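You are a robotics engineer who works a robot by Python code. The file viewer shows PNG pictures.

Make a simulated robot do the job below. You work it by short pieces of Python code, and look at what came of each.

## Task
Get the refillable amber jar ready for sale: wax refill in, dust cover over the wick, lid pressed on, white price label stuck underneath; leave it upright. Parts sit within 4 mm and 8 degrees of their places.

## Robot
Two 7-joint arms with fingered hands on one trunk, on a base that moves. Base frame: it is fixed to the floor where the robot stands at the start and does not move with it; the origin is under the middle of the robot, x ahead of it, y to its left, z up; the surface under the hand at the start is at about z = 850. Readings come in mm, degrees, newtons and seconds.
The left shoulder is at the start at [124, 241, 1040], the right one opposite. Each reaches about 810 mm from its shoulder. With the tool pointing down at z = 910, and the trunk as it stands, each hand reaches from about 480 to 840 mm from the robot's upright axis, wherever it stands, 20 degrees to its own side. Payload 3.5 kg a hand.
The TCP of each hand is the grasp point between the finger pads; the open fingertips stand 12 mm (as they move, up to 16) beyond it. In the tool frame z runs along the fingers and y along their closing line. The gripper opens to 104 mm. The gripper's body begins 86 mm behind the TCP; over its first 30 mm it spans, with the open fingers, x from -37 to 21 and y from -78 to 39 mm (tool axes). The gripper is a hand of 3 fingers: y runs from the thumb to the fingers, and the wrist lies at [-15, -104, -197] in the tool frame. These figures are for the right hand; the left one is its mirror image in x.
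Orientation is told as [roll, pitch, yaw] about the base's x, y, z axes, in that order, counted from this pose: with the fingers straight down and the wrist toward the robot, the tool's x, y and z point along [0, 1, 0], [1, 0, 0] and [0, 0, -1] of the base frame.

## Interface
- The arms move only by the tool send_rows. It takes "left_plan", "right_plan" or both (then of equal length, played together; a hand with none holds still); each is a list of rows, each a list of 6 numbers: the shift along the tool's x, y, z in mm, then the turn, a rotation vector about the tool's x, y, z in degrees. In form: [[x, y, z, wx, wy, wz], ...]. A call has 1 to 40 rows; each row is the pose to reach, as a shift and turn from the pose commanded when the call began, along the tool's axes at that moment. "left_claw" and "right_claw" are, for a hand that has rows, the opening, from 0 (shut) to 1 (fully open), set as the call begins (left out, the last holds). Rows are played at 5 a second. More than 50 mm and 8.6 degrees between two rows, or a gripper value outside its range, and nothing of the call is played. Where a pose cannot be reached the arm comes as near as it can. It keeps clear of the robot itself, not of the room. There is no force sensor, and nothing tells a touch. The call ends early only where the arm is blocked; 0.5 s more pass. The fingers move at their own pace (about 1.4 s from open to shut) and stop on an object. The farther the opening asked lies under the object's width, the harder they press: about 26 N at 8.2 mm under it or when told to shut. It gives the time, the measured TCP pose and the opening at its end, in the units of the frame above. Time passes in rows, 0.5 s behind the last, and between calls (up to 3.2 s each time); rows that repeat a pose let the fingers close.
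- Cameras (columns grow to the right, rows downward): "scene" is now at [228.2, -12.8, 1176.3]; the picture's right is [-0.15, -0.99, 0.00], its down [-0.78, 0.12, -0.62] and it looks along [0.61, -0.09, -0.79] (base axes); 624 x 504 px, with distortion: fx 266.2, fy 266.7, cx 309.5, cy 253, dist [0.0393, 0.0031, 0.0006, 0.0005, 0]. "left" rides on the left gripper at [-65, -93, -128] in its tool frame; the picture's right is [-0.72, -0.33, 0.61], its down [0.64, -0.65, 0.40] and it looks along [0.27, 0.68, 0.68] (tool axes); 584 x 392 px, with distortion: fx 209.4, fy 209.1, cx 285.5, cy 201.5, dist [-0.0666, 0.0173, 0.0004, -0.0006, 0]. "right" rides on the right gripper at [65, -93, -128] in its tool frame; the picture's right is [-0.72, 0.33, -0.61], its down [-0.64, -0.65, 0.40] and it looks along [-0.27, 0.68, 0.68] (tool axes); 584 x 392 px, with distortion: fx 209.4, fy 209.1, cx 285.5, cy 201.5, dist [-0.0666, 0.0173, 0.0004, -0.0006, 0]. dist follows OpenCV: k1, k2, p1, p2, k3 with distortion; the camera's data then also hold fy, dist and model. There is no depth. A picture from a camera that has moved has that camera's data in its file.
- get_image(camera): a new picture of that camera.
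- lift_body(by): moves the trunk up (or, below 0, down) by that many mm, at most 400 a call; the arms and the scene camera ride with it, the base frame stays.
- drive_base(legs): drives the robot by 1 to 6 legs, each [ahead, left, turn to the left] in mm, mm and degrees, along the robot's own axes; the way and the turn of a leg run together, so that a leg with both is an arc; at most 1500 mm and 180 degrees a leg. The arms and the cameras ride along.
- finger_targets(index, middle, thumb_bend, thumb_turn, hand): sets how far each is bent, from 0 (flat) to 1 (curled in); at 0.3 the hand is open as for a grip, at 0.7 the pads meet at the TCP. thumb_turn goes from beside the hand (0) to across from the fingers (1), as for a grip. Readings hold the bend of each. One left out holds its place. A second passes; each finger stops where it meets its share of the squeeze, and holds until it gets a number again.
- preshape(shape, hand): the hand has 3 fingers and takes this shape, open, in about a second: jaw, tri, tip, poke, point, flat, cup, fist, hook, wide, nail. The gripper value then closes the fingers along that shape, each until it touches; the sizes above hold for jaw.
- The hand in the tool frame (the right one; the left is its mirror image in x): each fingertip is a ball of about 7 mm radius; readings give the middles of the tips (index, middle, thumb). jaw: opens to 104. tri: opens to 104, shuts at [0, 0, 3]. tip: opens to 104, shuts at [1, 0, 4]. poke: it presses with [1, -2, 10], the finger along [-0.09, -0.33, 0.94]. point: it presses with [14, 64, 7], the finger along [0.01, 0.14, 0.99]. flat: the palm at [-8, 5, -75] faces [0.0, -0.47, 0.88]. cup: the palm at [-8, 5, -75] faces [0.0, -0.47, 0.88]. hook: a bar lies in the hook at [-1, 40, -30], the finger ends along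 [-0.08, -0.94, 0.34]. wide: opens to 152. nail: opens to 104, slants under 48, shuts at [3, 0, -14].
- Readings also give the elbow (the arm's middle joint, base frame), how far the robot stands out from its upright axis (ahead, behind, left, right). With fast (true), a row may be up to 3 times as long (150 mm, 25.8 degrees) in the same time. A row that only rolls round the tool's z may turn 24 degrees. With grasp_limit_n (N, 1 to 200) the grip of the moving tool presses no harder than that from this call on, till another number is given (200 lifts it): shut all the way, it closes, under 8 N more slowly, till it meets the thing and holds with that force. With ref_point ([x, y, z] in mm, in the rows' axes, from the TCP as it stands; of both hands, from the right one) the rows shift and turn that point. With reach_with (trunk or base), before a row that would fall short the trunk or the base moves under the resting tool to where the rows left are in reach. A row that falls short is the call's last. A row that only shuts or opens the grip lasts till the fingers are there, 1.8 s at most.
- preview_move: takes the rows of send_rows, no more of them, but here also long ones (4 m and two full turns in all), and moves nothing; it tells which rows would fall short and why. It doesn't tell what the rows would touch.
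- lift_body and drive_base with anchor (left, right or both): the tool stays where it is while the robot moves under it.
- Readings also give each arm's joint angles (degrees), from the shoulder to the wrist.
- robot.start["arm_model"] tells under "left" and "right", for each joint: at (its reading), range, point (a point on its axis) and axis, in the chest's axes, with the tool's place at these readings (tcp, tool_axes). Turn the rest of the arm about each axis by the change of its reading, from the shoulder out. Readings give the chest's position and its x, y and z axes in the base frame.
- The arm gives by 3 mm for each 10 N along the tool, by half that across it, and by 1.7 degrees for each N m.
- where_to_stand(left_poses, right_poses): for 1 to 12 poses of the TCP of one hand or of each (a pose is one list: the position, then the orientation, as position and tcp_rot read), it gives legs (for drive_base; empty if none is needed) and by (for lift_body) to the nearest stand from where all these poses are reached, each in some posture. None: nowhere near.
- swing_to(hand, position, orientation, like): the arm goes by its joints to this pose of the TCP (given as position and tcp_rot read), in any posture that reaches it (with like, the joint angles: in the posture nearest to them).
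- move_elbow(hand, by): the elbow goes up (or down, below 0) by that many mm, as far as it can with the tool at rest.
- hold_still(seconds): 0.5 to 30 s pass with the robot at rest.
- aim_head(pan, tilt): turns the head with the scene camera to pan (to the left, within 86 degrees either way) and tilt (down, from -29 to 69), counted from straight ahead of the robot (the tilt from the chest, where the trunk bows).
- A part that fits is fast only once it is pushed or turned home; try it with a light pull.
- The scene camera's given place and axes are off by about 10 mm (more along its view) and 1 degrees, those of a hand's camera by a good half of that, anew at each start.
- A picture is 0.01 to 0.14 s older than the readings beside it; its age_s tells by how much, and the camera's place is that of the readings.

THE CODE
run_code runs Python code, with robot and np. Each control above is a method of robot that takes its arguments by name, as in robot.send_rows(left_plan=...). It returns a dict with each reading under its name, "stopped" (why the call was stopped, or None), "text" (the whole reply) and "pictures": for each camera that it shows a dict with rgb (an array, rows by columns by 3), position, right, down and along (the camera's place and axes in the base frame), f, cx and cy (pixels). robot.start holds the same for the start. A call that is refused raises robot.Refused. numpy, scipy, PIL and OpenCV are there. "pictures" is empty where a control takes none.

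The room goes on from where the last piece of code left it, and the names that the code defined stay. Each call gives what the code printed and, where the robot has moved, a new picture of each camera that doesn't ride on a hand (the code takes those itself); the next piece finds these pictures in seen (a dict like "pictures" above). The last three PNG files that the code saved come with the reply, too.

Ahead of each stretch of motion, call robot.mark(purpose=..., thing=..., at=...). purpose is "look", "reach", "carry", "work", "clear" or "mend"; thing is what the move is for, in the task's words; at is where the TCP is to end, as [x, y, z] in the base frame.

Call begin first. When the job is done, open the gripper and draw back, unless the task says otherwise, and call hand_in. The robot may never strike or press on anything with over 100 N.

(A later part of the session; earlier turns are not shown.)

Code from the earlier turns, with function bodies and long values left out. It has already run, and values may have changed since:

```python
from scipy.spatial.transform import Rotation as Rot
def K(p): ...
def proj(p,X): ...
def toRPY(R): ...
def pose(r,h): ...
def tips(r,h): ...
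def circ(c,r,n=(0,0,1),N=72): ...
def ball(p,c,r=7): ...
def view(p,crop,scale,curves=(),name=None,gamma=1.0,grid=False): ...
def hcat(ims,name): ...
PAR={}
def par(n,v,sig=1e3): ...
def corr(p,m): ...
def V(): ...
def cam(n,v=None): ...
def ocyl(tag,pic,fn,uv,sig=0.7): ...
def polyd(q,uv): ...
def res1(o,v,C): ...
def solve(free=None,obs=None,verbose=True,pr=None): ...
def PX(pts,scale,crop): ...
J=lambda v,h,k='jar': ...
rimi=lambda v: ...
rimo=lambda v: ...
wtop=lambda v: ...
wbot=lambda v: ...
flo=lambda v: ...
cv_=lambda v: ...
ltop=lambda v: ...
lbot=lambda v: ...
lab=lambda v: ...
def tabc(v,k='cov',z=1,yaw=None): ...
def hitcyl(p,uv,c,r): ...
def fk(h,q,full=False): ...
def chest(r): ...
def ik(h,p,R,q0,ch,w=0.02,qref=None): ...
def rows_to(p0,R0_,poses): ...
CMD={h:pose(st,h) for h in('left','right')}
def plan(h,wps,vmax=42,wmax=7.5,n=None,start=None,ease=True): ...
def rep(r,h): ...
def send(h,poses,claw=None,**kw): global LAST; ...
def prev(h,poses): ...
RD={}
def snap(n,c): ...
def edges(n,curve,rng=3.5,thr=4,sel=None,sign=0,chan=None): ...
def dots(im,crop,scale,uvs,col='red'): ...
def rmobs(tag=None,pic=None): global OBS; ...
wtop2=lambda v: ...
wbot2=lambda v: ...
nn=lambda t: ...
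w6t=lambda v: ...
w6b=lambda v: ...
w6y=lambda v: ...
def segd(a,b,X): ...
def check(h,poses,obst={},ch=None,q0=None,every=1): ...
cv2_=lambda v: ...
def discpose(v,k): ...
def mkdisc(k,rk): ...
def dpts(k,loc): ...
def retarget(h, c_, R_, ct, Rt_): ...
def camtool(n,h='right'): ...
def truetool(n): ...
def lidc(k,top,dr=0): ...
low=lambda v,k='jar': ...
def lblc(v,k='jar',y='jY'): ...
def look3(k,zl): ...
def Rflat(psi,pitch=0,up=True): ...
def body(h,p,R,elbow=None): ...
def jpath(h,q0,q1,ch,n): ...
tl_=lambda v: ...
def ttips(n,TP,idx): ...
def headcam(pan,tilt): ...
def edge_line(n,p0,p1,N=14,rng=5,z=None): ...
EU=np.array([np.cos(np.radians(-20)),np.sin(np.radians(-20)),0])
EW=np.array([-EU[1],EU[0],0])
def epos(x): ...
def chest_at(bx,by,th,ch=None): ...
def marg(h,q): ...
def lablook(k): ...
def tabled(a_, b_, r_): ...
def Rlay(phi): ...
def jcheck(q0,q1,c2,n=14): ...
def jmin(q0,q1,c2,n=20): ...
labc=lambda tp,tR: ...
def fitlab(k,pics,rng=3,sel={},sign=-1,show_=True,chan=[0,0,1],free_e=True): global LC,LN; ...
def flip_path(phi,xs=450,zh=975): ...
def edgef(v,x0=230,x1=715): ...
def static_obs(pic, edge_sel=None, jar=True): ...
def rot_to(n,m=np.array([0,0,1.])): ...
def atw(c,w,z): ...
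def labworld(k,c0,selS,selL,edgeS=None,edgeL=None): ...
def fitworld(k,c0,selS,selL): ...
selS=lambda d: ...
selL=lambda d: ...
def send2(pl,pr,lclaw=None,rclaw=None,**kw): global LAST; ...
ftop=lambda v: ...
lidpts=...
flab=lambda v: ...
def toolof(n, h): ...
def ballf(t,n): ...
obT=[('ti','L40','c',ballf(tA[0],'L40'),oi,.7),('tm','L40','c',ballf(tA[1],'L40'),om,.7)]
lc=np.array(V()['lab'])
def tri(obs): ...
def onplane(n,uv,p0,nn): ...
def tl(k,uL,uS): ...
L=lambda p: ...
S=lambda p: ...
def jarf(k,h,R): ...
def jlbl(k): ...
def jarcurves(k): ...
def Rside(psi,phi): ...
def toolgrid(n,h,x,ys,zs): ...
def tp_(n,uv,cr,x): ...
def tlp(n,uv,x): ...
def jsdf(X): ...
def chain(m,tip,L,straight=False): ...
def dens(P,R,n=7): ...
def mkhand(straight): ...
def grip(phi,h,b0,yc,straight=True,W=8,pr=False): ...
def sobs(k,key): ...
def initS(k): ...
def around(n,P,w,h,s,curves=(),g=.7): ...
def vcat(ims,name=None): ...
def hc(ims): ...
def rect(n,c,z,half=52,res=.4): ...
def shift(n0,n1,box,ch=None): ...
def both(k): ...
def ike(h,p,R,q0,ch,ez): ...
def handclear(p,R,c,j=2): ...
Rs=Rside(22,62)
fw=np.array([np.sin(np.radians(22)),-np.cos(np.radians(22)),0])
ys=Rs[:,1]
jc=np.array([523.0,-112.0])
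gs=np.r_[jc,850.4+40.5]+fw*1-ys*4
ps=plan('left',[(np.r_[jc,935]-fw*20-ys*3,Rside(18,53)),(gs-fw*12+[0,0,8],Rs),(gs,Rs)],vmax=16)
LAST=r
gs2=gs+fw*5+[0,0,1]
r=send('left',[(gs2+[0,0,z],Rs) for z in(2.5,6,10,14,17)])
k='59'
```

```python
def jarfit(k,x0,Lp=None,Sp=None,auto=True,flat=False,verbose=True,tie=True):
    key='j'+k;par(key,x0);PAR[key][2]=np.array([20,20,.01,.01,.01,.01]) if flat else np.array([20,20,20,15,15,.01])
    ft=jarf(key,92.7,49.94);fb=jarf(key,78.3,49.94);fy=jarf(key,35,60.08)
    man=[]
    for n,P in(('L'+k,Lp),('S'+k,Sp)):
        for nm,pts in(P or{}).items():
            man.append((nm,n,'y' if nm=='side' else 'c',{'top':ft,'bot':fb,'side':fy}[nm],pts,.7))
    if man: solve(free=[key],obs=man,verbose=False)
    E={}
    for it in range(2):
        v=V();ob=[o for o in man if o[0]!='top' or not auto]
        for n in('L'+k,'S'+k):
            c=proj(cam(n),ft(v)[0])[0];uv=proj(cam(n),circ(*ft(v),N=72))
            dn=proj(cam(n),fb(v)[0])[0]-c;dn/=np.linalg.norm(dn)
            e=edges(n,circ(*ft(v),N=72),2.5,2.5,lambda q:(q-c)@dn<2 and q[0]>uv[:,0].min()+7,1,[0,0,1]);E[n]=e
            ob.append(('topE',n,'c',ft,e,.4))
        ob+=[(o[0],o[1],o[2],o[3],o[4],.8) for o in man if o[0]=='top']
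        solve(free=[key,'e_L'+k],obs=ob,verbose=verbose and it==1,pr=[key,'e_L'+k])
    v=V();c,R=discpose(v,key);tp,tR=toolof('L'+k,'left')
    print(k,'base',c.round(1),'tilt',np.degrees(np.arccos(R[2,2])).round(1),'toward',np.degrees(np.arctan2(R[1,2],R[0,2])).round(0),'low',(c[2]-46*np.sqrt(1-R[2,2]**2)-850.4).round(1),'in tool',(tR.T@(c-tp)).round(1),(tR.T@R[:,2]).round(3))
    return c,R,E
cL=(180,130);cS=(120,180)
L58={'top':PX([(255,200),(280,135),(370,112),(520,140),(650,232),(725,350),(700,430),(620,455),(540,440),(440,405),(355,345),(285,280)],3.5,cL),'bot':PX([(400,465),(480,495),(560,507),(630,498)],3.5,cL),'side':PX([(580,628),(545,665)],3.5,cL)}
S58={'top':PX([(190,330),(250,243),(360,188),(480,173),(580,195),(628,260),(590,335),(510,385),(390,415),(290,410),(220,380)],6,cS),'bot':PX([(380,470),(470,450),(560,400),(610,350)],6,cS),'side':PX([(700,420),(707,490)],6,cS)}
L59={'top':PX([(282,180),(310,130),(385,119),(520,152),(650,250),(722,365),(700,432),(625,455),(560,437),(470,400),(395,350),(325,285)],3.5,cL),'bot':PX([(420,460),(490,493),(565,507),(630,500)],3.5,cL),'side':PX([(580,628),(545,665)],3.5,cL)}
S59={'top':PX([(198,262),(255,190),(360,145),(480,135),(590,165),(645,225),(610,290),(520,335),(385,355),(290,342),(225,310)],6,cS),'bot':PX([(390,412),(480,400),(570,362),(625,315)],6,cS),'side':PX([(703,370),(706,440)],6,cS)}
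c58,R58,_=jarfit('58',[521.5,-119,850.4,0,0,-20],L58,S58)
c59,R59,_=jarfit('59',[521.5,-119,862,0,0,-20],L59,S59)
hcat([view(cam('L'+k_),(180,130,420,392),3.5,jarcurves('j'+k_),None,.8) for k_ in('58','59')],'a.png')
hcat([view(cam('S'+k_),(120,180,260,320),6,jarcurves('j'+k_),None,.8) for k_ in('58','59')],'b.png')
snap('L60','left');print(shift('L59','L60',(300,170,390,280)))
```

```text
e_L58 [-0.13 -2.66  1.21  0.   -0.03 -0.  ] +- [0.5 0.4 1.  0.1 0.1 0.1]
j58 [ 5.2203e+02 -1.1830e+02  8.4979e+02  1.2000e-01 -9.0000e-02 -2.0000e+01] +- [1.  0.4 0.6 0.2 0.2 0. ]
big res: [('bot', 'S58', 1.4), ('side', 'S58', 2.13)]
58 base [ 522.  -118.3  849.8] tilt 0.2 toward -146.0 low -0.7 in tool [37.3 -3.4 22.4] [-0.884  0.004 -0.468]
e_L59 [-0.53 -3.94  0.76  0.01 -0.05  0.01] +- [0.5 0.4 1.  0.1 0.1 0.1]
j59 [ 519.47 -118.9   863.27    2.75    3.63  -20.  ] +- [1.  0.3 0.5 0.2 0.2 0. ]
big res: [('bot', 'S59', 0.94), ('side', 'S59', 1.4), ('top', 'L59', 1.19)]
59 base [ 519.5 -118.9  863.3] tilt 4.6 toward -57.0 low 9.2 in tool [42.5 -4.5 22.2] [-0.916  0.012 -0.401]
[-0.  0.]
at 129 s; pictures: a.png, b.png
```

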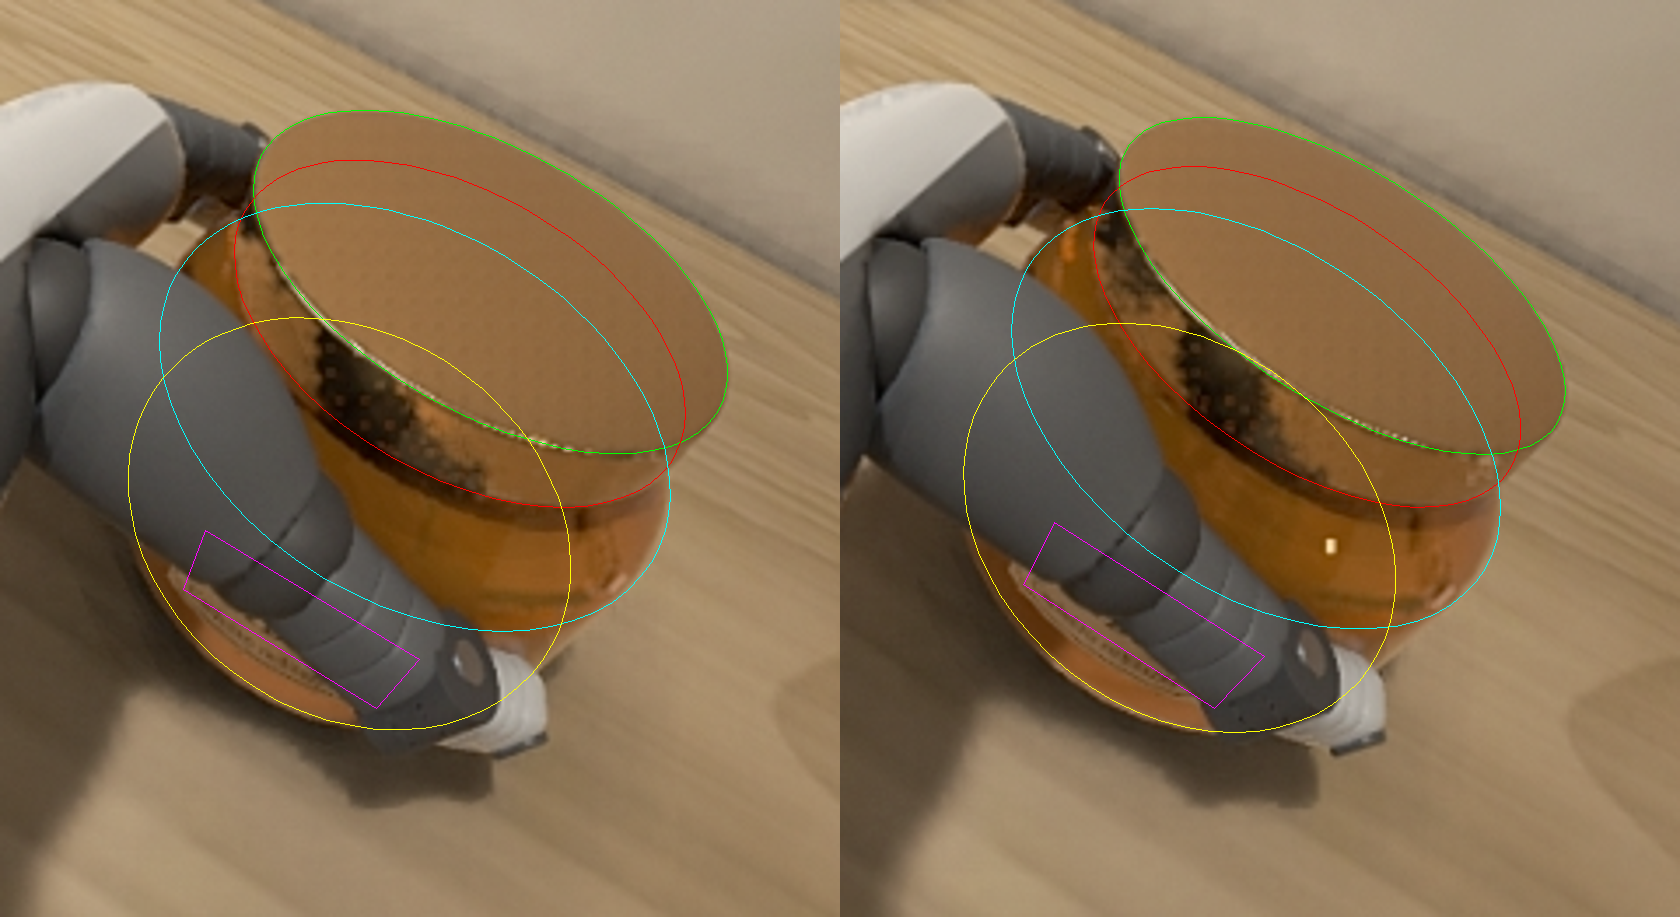

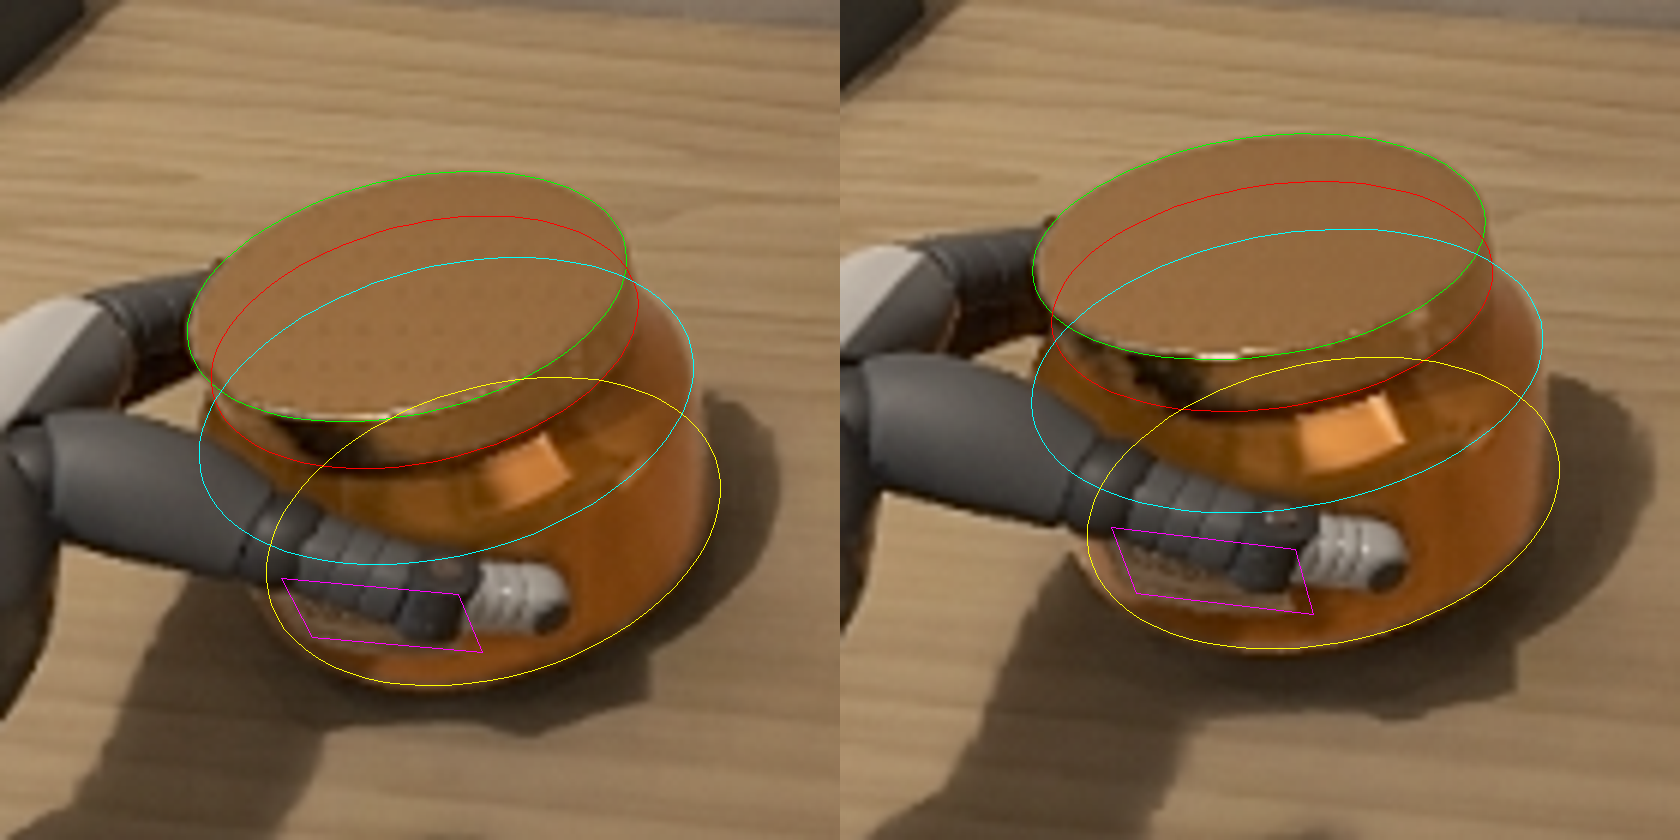

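```python
rep(LAST,'right');T=tips(LAST,'right');print(T,np.hypot(*(T[:,:2]-lc).T))
for n in('S40','S45','S51','S53','S55','S57','S59'):print(n,RD[n]['time_s'],RD[n]['right_bend'],RD[n]['right_fingertips'][0])
prev('right',[CMD['right']])
snap('R60','right');view(cam('R60'),(100,60,400,330),4,[],'a.png',.6);
```

```text
right pos [ 446.1 -354.2  841.1] rpy [167.0, -68.8, -93.7] err [ 1.2 -0.7  0.3] [ 0. -0. -0.] w 74.6 tips [[9.5, 81.7, -9.1], [-12.1, 105.4, -20.4], [-0.4, -6.5, 3.2]] bend [0.12, 0.0, 0.86, 1.0] q [67.7, 40.2, -103.1, 69.6, -124.5, -104.5, -153.3] elbow [246.7, -602.2, 875.8]
[[ 432.50850688 -389.21491125  914.83721791]
 [ 449.46653072 -413.7261938   931.19455435]
 [ 447.5411455  -349.10874863  836.13489586]] [70.98458734 92.91031289 28.55572335]
S40 88.2 [0.3, 0.0, 0.71, 1.0] [8.3, 57.7, 3.6]
S45 98.5 [0.29, 0.0, 0.71, 1.0] [7.8, 59.4, 1.9]
S51 104.6 [0.28, 0.0, 0.71, 1.0] [7.8, 59.4, 1.9]
S53 113.9 [0.27, 0.0, 0.71, 1.0] [8.2, 62.4, 1.8]
S55 118.7 [0.26, 0.0, 0.72, 1.0] [9.5, 63.3, 1.0]
S57 123.7 [0.19, 0.0, 0.81, 1.0] [8.7, 73.6, -4.2]
S59 129.3 [0.12, 0.0, 0.86, 1.0] [9.5, 81.7, -9.1]
every row is in reach
right fingertips at the last pose, as now bent (base frame): [[432.0, -387.0, 914.0], [449.0, -412.0, 932.0], [447.0, -348.0, 836.0]]
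at 129 s; pictures: scene, a.png
```

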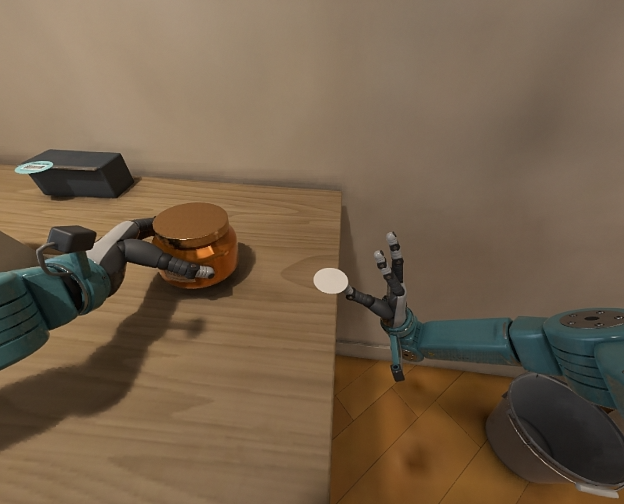

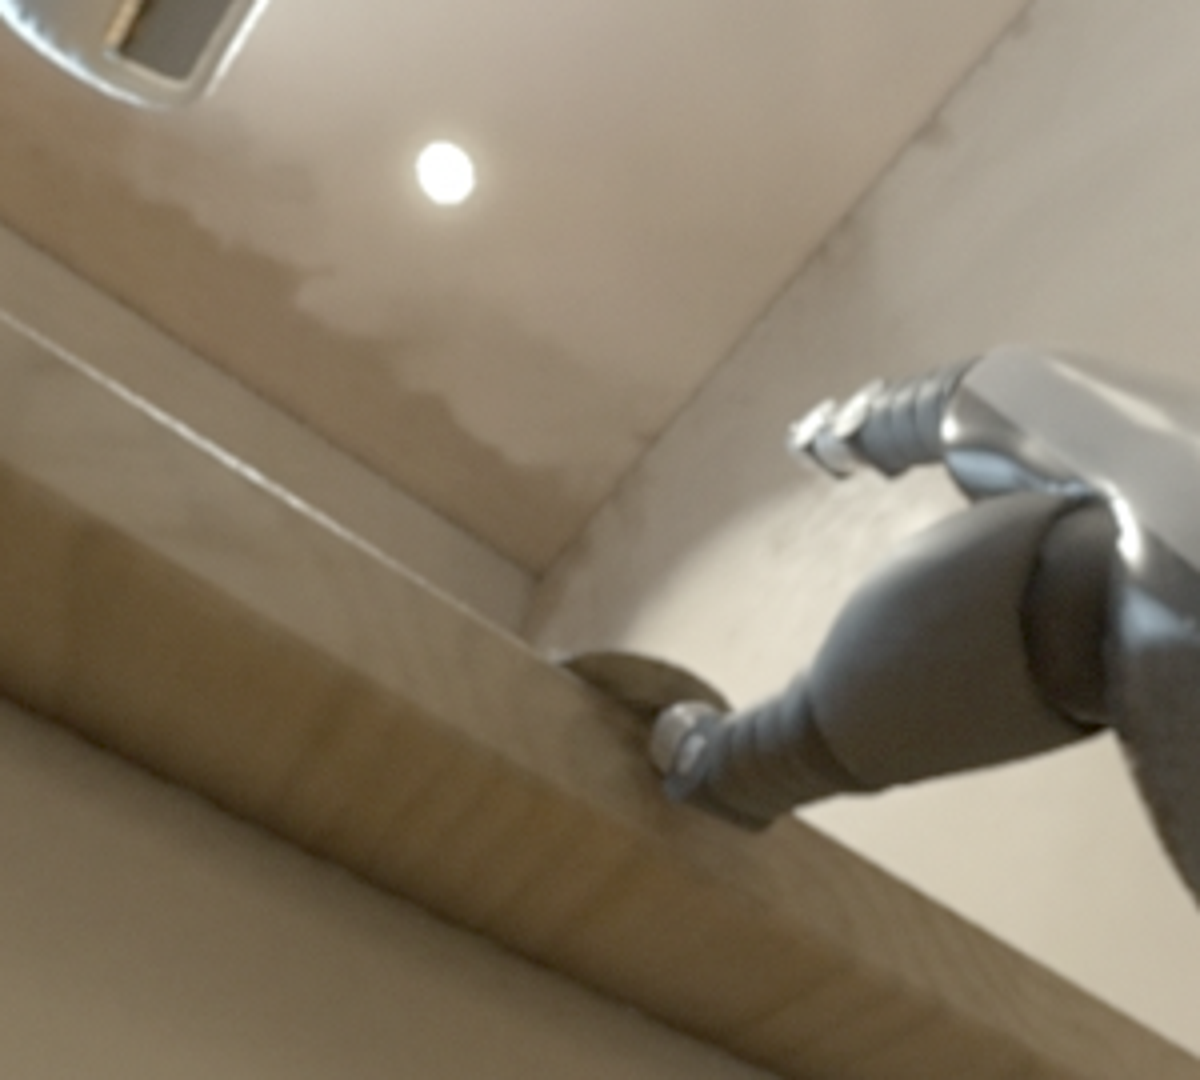

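```python
def jar_in_cmd(c,R):
    p,Rt=CMD['left'];return Rt.T@(c-p),Rt.T@R[:,2]
def aim(ct,jt_,nt,psi):
    # commanded tool pose that puts the jar's base centre at ct, upright, closing line at azimuth psi
    R0_=CMD['left'][1];n=R0_@nt;ax=np.cross(n,[0,0,1.]);Rr=Rot.from_rotvec(ax/np.linalg.norm(ax)*np.arccos(n[2])).as_matrix()@R0_
    a=psi-np.degrees(np.arctan2(Rr[1,1],Rr[0,1]));Rr=Rot.from_euler('z',a,degrees=True).as_matrix()@Rr
    return np.array(ct)-Rr@jt_,Rr
jt_,nt=jar_in_cmd(c59,R59)
d=np.r_[lc-c59[:2],0];d/=np.linalg.norm(d);print(d)
for back in(110,95,80):
    pA,RA=aim(np.r_[lc,866]-d*back,jt_,nt,14)
    p0,R0=pose(LAST,'left');q=cam('L59');D=RA@R0.T;qq=dict(q);qq['position']=pA+D@(q['position']-p0)
    for a_ in('right','down','along'):qq[a_]=D@q[a_]
    print(back,proj(qq,circ(np.r_[lc,851],29,N=8)).round(0).tolist())
pA,RA=aim(np.r_[lc,866]-d*100,jt_,nt,14);pB,RB_=aim(np.r_[lc,851],jt_,nt,14)
FO=66;ps=plan('left',[(pA,RA)],vmax=16)
check('left',ps+[(pB+[0,0,15],RB_),(pB,RB_)],every=3);prev('left',ps+[(pB+[0,0,15],RB_),(pB,RB_)]);print(len(ps))
```

```text
[-0.31866842 -0.94786626  0.        ]
110 [[344.0, 326.0], [359.0, 349.0], [379.0, 359.0], [391.0, 349.0], [387.0, 328.0], [373.0, 309.0], [357.0, 301.0], [345.0, 307.0], [344.0, 326.0]]
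95 [[331.0, 320.0], [345.0, 343.0], [365.0, 354.0], [378.0, 344.0], [376.0, 323.0], [362.0, 304.0], [345.0, 296.0], [332.0, 301.0], [331.0, 320.0]]
80 [[318.0, 314.0], [331.0, 337.0], [352.0, 348.0], [365.0, 338.0], [364.0, 318.0], [351.0, 299.0], [334.0, 290.0], [320.0, 296.0], [318.0, 314.0]]
0 [ 519. -125.  909.] [-62.  -0.  22.] q [ 97.  51. -90. 128.  17. -52. 147.] e 0.0 0.0 {'card': (77, 'fore'), 'table': (37, 'fing'), 'wall': (232, 'fing')}
3 [ 505. -166.  910.] [-64.  -0.  18.] q [ 96.  46. -90. 129.  13. -54. 149.] e 0.0 0.0 {'card': (82, 'fore'), 'table': (38, 'fing'), 'wall': (230, 'fing')}
6 [ 489. -209.  911.] [-66.  -1.  15.] q [ 94.  39. -89. 128.  10. -56. 151.] e 0.0 0.0 {'card': (81, 'fore'), 'table': (40, 'fing'), 'wall': (228, 'fing')}
9 [ 452. -318.  912.] [-66.  -1.  14.] q [ 92.  17. -90. 122.   7. -70. 154.] e 0.0 0.0 {'card': (51, 'fore'), 'table': (41, 'fing'), 'wall': (225, 'fing')}
10 [ 452. -318.  897.] [-66.  -1.  14.] q [ 91.  17. -91. 121.   4. -69. 154.] e 0.0 0.0 {'card': (50, 'fore'), 'table': (26, 'fing'), 'wall': (225, 'fing')}
every row is in reach
left fingertips at the last pose, as now bent (base frame): [[513.0, -305.0, 901.0], [510.0, -300.0, 885.0], [385.0, -331.0, 895.0]]
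9
at 129 s; pictures: scene
```

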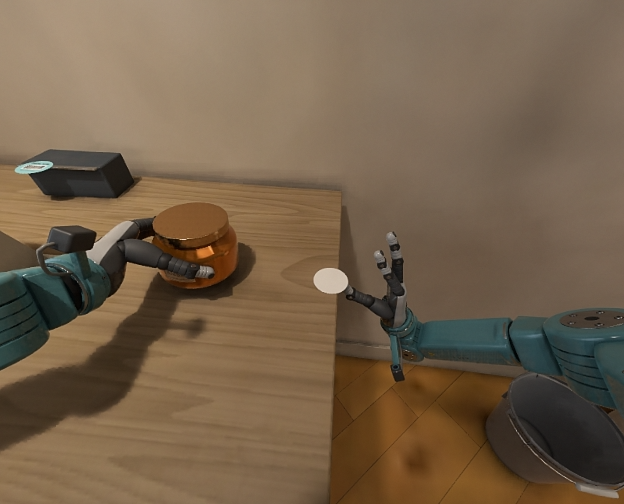

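```python
pA,RA=aim(np.r_[lc,866]-d*115,jt_,nt,16)
robot.mark(purpose='carry',thing='amber jar',at=list(pB.round(0)))
r=send('left',plan('left',[(pA,RA)],vmax=17));rep(r,'right')
k='61';snap('L'+k,'left');snap('S'+k,'scene');snap('R'+k,'right');initS(k)
par('j61',[*(np.r_[lc,866]-d*115),0,0,-26]);v=V()
view(cam('L'+k),(180,130,420,392),4,jarcurves('j61')+[circ(*flab(v))],'a.png',.8);
view(cam('S'+k),(160,180,420,330),5,jarcurves('j61')+[circ(*flab(v))],'b.png',.8);
```

```text
t 131.5 stopped None chest [40.6, -188.3, 1042.6] [-64.3, -188.2, -0.0]
left pos [ 488.4 -209.2  909.4] rpy [-66.5, -0.8, 16.0] err [-0.2 -0.2 -2.2] [-0.  0. -0.] w 113.2 tips [[-4.6, 61.0, 1.1], [12.3, 59.8, 3.1], [1.5, -69.0, -3.1]] bend [0.3, 0.29, 0.1, 0.97] q [93.1, 39.1, -89.1, 128.6, 8.8, -57.1, 151.7] elbow [304.9, 220.5, 976.5]
right pos [ 445.8 -354.   840.9] rpy [166.9, -68.7, -93.7] err [ 0.9 -0.5  0.1] [ 0.1 -0.  -0.1] w 74.7 tips [[9.5, 81.7, -9.1], [-12.1, 105.4, -20.4], [-0.4, -6.5, 3.2]] bend [0.12, 0.0, 0.86, 1.0] q [67.8, 40.4, -103.1, 69.9, -124.5, -104.3, -153.4] elbow [247.8, -602.8, 876.0]
at 132 s; pictures: scene, a.png, b.png
```

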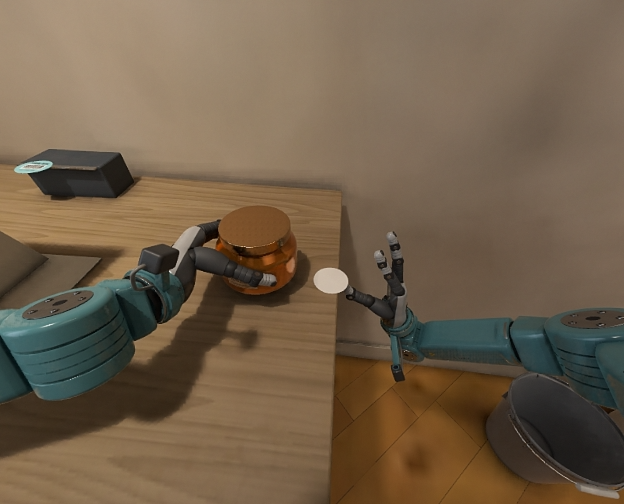

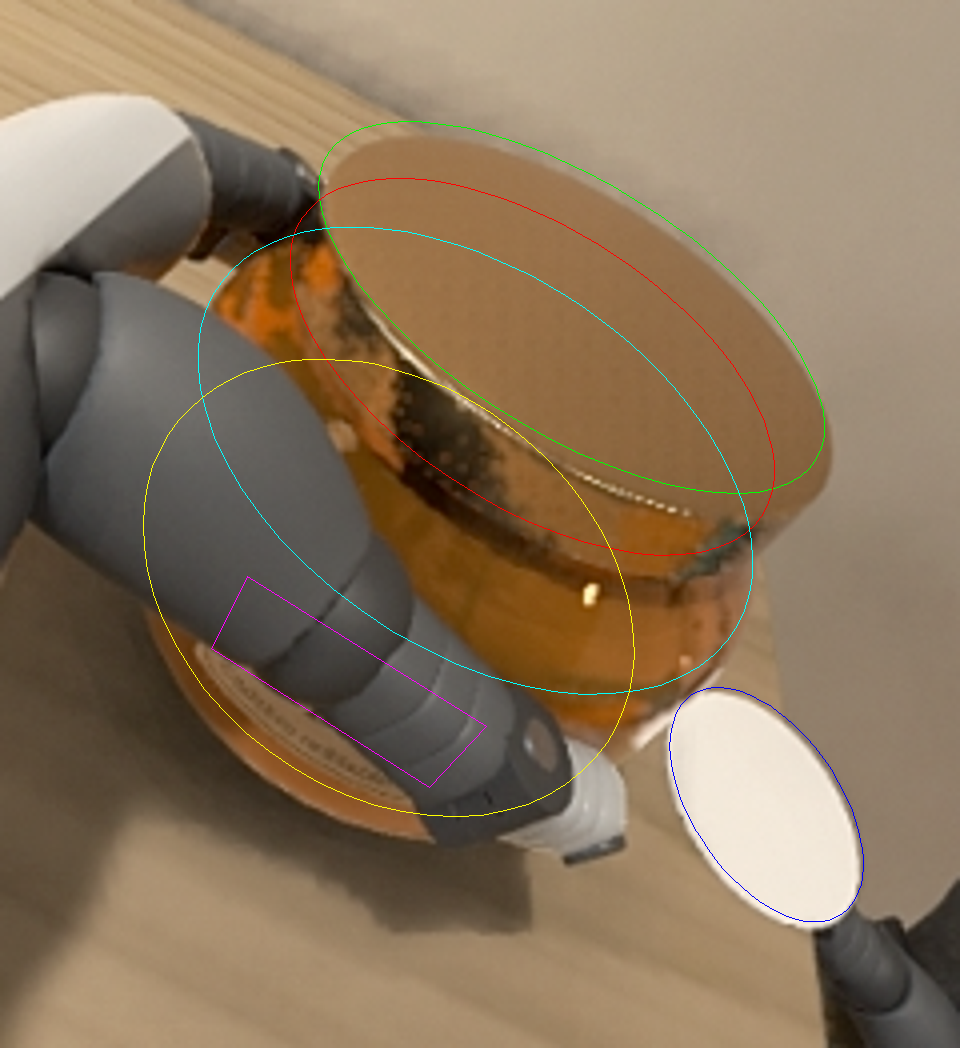

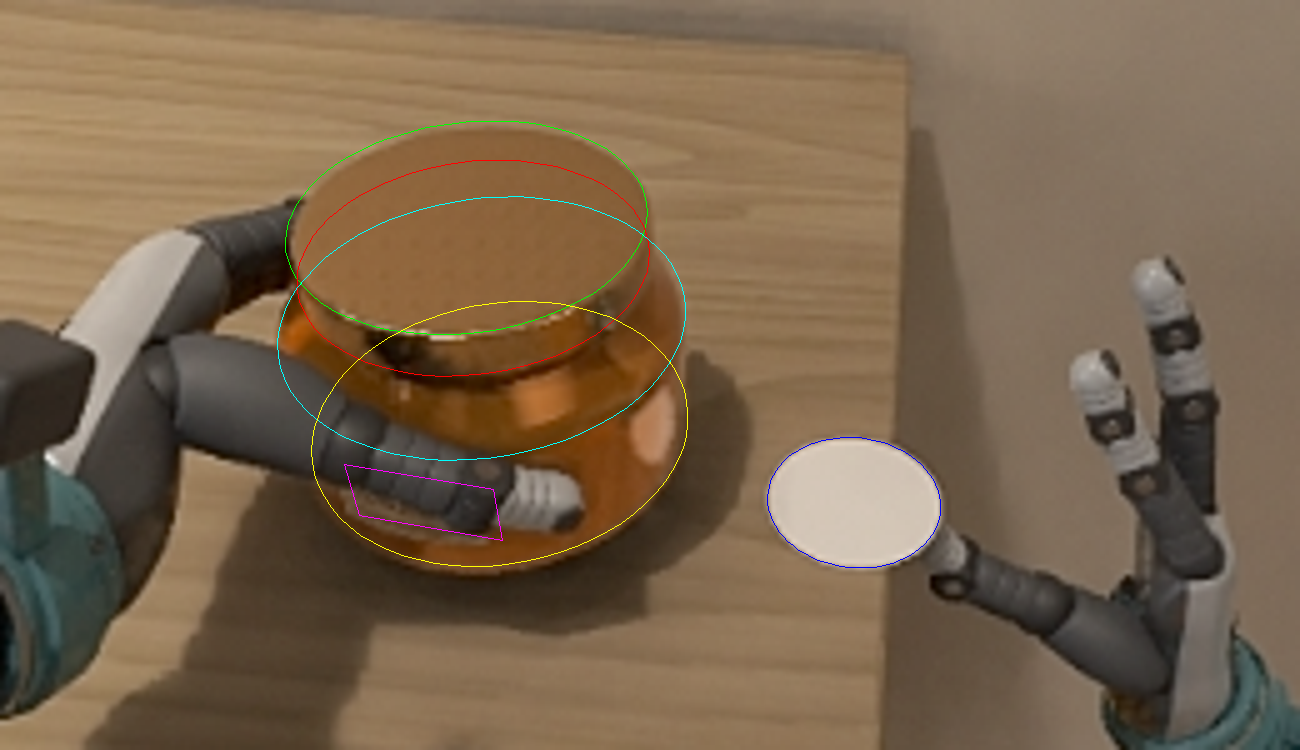

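```python
print(shift('L59','L61',(330,245,350,262)))
L61={'top':PX([(325,205),(355,150),(440,136),(600,175),(745,285),(830,440),(805,497),(715,518),(640,500),(540,455),(450,397),(372,320)],4,cL),'bot':PX([(480,525),(560,563),(645,580),(720,572)],4,cL),'side':PX([(662,728),(632,752)],4,cL)}
S61={'top':PX([(290,245),(330,175),(410,135),(500,125),(600,148),(648,215),(620,280),(545,322),(450,337),(380,328),(320,300)],5,(160,180)),'bot':PX([(440,380),(520,373),(590,345),(632,305)],5,(160,180))}
c61,R61,E=jarfit('61',[*(np.r_[lc,864]-d*115),0,0,-26],L61,S61)
# joint re-fit of the left camera's mount on the recent close pictures
def lidobs(k,key,P):
    ft=jarf(key,92.7,49.94);fb=jarf(key,78.3,49.94);v=V();ob=[]
    for n in('L'+k,'S'+k):
        c=proj(cam(n),ft(v)[0])[0];uv=proj(cam(n),circ(*ft(v),N=72));dn=proj(cam(n),fb(v)[0])[0]-c;dn/=np.linalg.norm(dn)
        ob.append(('topE',n,'c',ft,edges(n,circ(*ft(v),N=48),2,2.5,lambda q:(q-c)@dn<2 and q[0]>uv[:,0].min()+7,1,[0,0,1]),.4))
        Q=P[n[0]];ob.append(('top',n,'c',ft,Q['top'],.8));ob.append(('bot',n,'c',fb,Q['bot'],1.2))
    return ob
def labobs(n,sel):
    v=V();u=proj(cam(n),np.r_[v['lab'],851])[0];return ('lab',n,'c',flab,edges(n,circ(*flab(v),N=48),3,6,lambda q:sel(q-u),-1,[0,0,1]),.4)
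selS=lambda q:not(q[0]>12 and abs(q[1])<12)
OB=lidobs('58','j58',{'L':L58,'S':S58})+lidobs('59','j59',{'L':L59,'S':S59})+lidobs('61','j61',{'L':L61,'S':S61})
PAR['j58'][2]=np.array([20,20,.01,.01,.01,.01]);PAR['j58'][0][2:5]=PAR['j58'][1][2:5]=[850.4,0,0]
for k in('58','59','61'): PAR['e_L'+k][0][:]=0
OB+=[labobs('S'+k,selS) for k in('58','59','61','40')]+[labobs('L61',lambda q:q[1]<18 and not(q[0]<-8 and q[1]<-12)),labobs('L40',lambda q:q[0]<22),labobs('L56',lambda q:q[0]<22),labobs('L39',lambda q:q[0]<22)]
OB+=[('lid','L40','c',ftop,lidpts,.6)]+obT+static_obs('S40',lambda q:abs(q[1]-280)>30)+static_obs('S39',lambda q:abs(q[1]-280)>30)
for n in('L61','L56','L40'):
    u=proj(cam(n),np.r_[lc,851])[0];OB+=static_obs(n,lambda q:np.linalg.norm(q-u)>48 and (n!='L61' or q[1]>u[1]),jar=False)
OB=[o for o in OB if len(o[4])>2]
solve(free=['m_left','lab','labRa','labz','j58','j59','j61']+['e_'+n for n in set(o[1] for o in OB)],obs=OB)
v=V();lc=np.array(v['lab']);c61,R61=discpose(v,'j61');print(c61,np.degrees(np.arccos(R61[2,2])),np.r_[lc,851]-c61)
view(cam('L61'),(180,130,420,392),4,jarcurves('j61')+[circ(*flab(v)),edgef(v)],'a.png',.8);
view(cam('S61'),(160,180,420,330),5,jarcurves('j61')+[circ(*flab(v))],'b.png',.8);
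```

```text
[1.24 0.01]
e_L61 [-0.2  -1.57  0.82 -0.01 -0.03 -0.01] +- [0.4 0.3 0.9 0.1 0.1 0.1]
j61 [ 4.8651e+02 -2.1200e+02  8.6505e+02  2.4000e-01  2.4000e-01 -2.6000e+01] +- [0.9 0.3 0.6 0.2 0.2 0. ]
big res: [('top', 'L61', 1.33)]
61 base [ 486.5 -212.   865.1] tilt 0.3 toward -71.0 low 14.4 in tool [40.3 -4.8 19.9] [-0.919  0.014 -0.394]
m_left [-0.38 -3.1  -6.94 -0.17 -0.56  0.24] +- [0.6 0.7 0.7 0.1 0.1 0.1]
e_S39 [-0.66 -0.11  1.65 -0.03 -0.18 -0.08] +- [0.8 1.  0.8 0.1 0.1 0.1]
e_L39 [-0.03 -0.34  1.04 -0.   -0.03 -0.01] +- [2.2 2.3 2.4 0.3 0.2 0.3]
e_S40 [-0.39  0.22  0.77 -0.03 -0.19 -0.05] +- [0.7 0.9 0.7 0.1 0.1 0.1]
e_L40 [-0.34  2.02 -0.64 -0.01 -0.05  0.1 ] +- [0.6 0.7 0.6 0.1 0.1 0.1]
lab [ 451.55 -321.1 ] +- [0.4 0.3]
labRa [28.69] +- [0.1]
labz [851.46] +- [0.3]
e_L56 [ 0.34 -0.09 -0.04  0.03  0.05  0.02] +- [0.7 0.7 0.8 0.1 0.1 0.1]
e_L58 [ 0.07 -0.57  0.22 -0.   -0.02  0.01] +- [0.6 0.7 0.7 0.1 0.1 0.1]
e_S58 [-0.28  0.22  0.3  -0.02 -0.2  -0.06] +- [0.4 0.4 0.7 0.  0.  0. ]
e_L59 [-0.32 -1.57  0.37  0.01 -0.04  0.02] +- [0.7 0.7 0.9 0.1 0.1 0.1]
e_S59 [-0.25  0.31  0.72 -0.02 -0.19 -0.07] +- [0.4 0.4 0.7 0.  0.  0. ]
j59 [ 518.85 -119.5   863.39    2.64    3.77  -20.  ] +- [1.1 0.5 0.7 0.2 0.2 0. ]
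j58 [ 521.11 -118.75  850.4    -0.      0.    -20.  ] +- [0.7 0.5 0.  0.  0.  0. ]
e_L61 [ 0.23  0.29 -0.33 -0.04  0.01 -0.08] +- [0.6 0.6 0.7 0.1 0.1 0.1]
e_S61 [-0.2   0.14  0.19 -0.02 -0.19 -0.04] +- [0.4 0.4 0.7 0.  0.  0. ]
j61 [ 4.8512e+02 -2.1247e+02  8.6612e+02 -5.0000e-02  4.1000e-01 -2.6000e+01] +- [0.6 0.4 0.5 0.2 0.2 0. ]
big res: [('top', 'L59', 1.19), ('top', 'L61', 1.34)]
[ 485.11902922 -212.46564668  866.11901856] 0.41544519934465113 [ -33.5720802  -108.63679088  -15.11901856]
at 132 s; pictures: a.png, b.png
```

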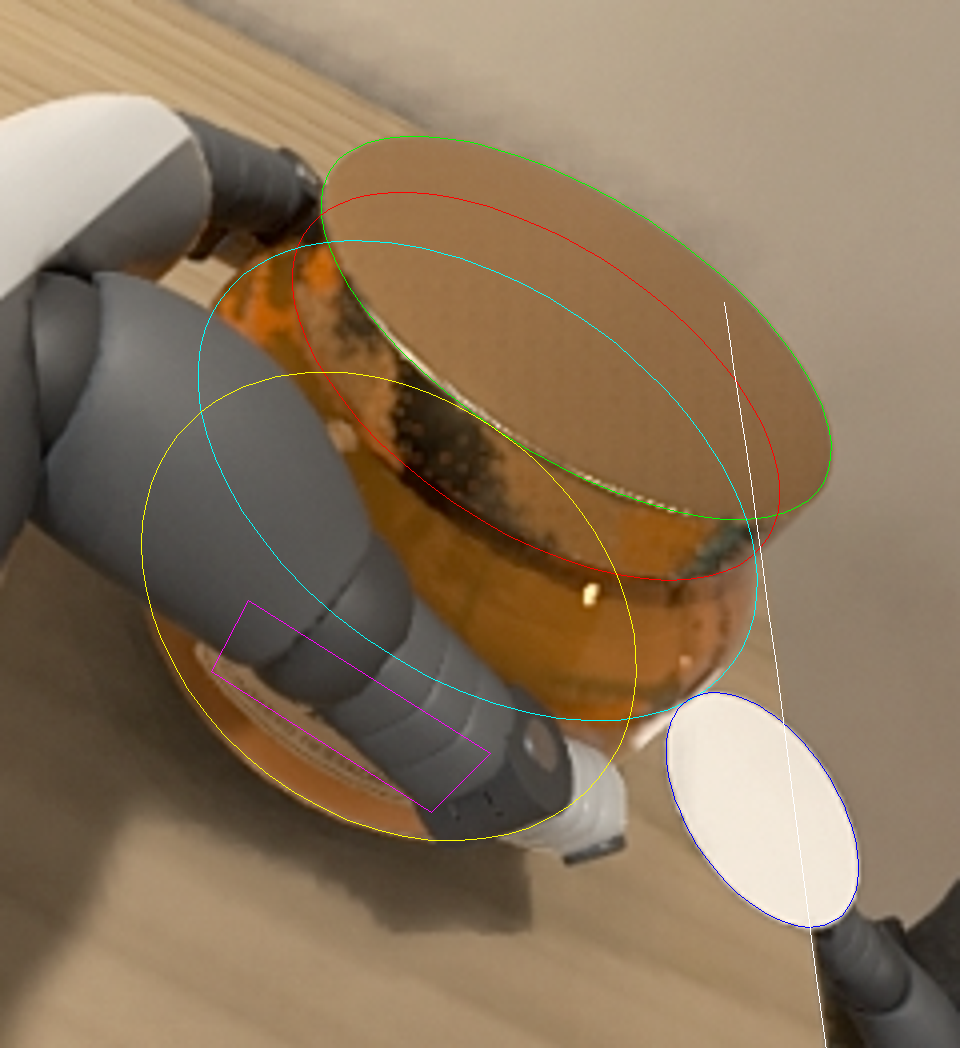

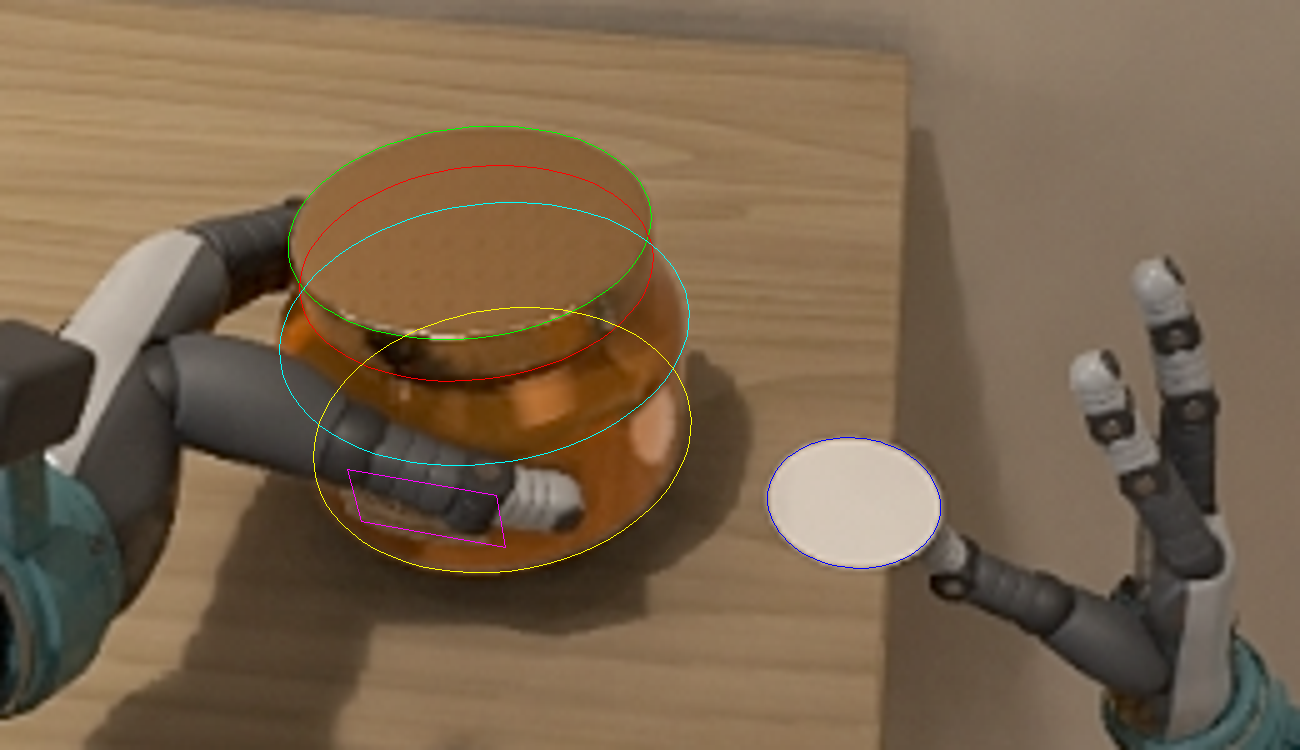

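```python
v=V();n='R61'
def edgeL(v,dw,dz): return edgef(v,250,700)+EW*dw+[0,0,dz]
T=tips(RD[n],'right')
view(cam(n),(200,185,320,280),10,[circ(np.r_[lc,850.6],28.7),edgef(v),edgeL(v,-2,-2),ball(cam(n),T[2],7.3)],'a.png',.5)
view(cam(n),(0,60,400,392),3,[circ(np.r_[lc,850.6],28.7),edgef(v),edgeL(v,-2,-2),edgeL(v,-2,-28),ball(cam(n),T[2],7.3)],'c.png',.6)
hcat([view(cam('S61'),(310,260,375,315),12,[ball(cam('S61'),T[2],7.3),edgef(v)],None,.6),view(cam('L61'),(355,330,420,385),12,[ball(cam('L61'),T[2],7.3),edgef(v)],None,.6)],'b.png')
print(T[2],(T[2]-np.r_[lc,0])@EU,(T[2]-np.r_[lc,0])@EW,np.r_[lc,0]@EW-v['edg'][0])
```

```text
[ 447.24685966 -348.9022546   835.94322797] 5.467335161337243 -27.594000102495166 11.128402059777898
at 132 s; pictures: a.png, c.png, b.png
```

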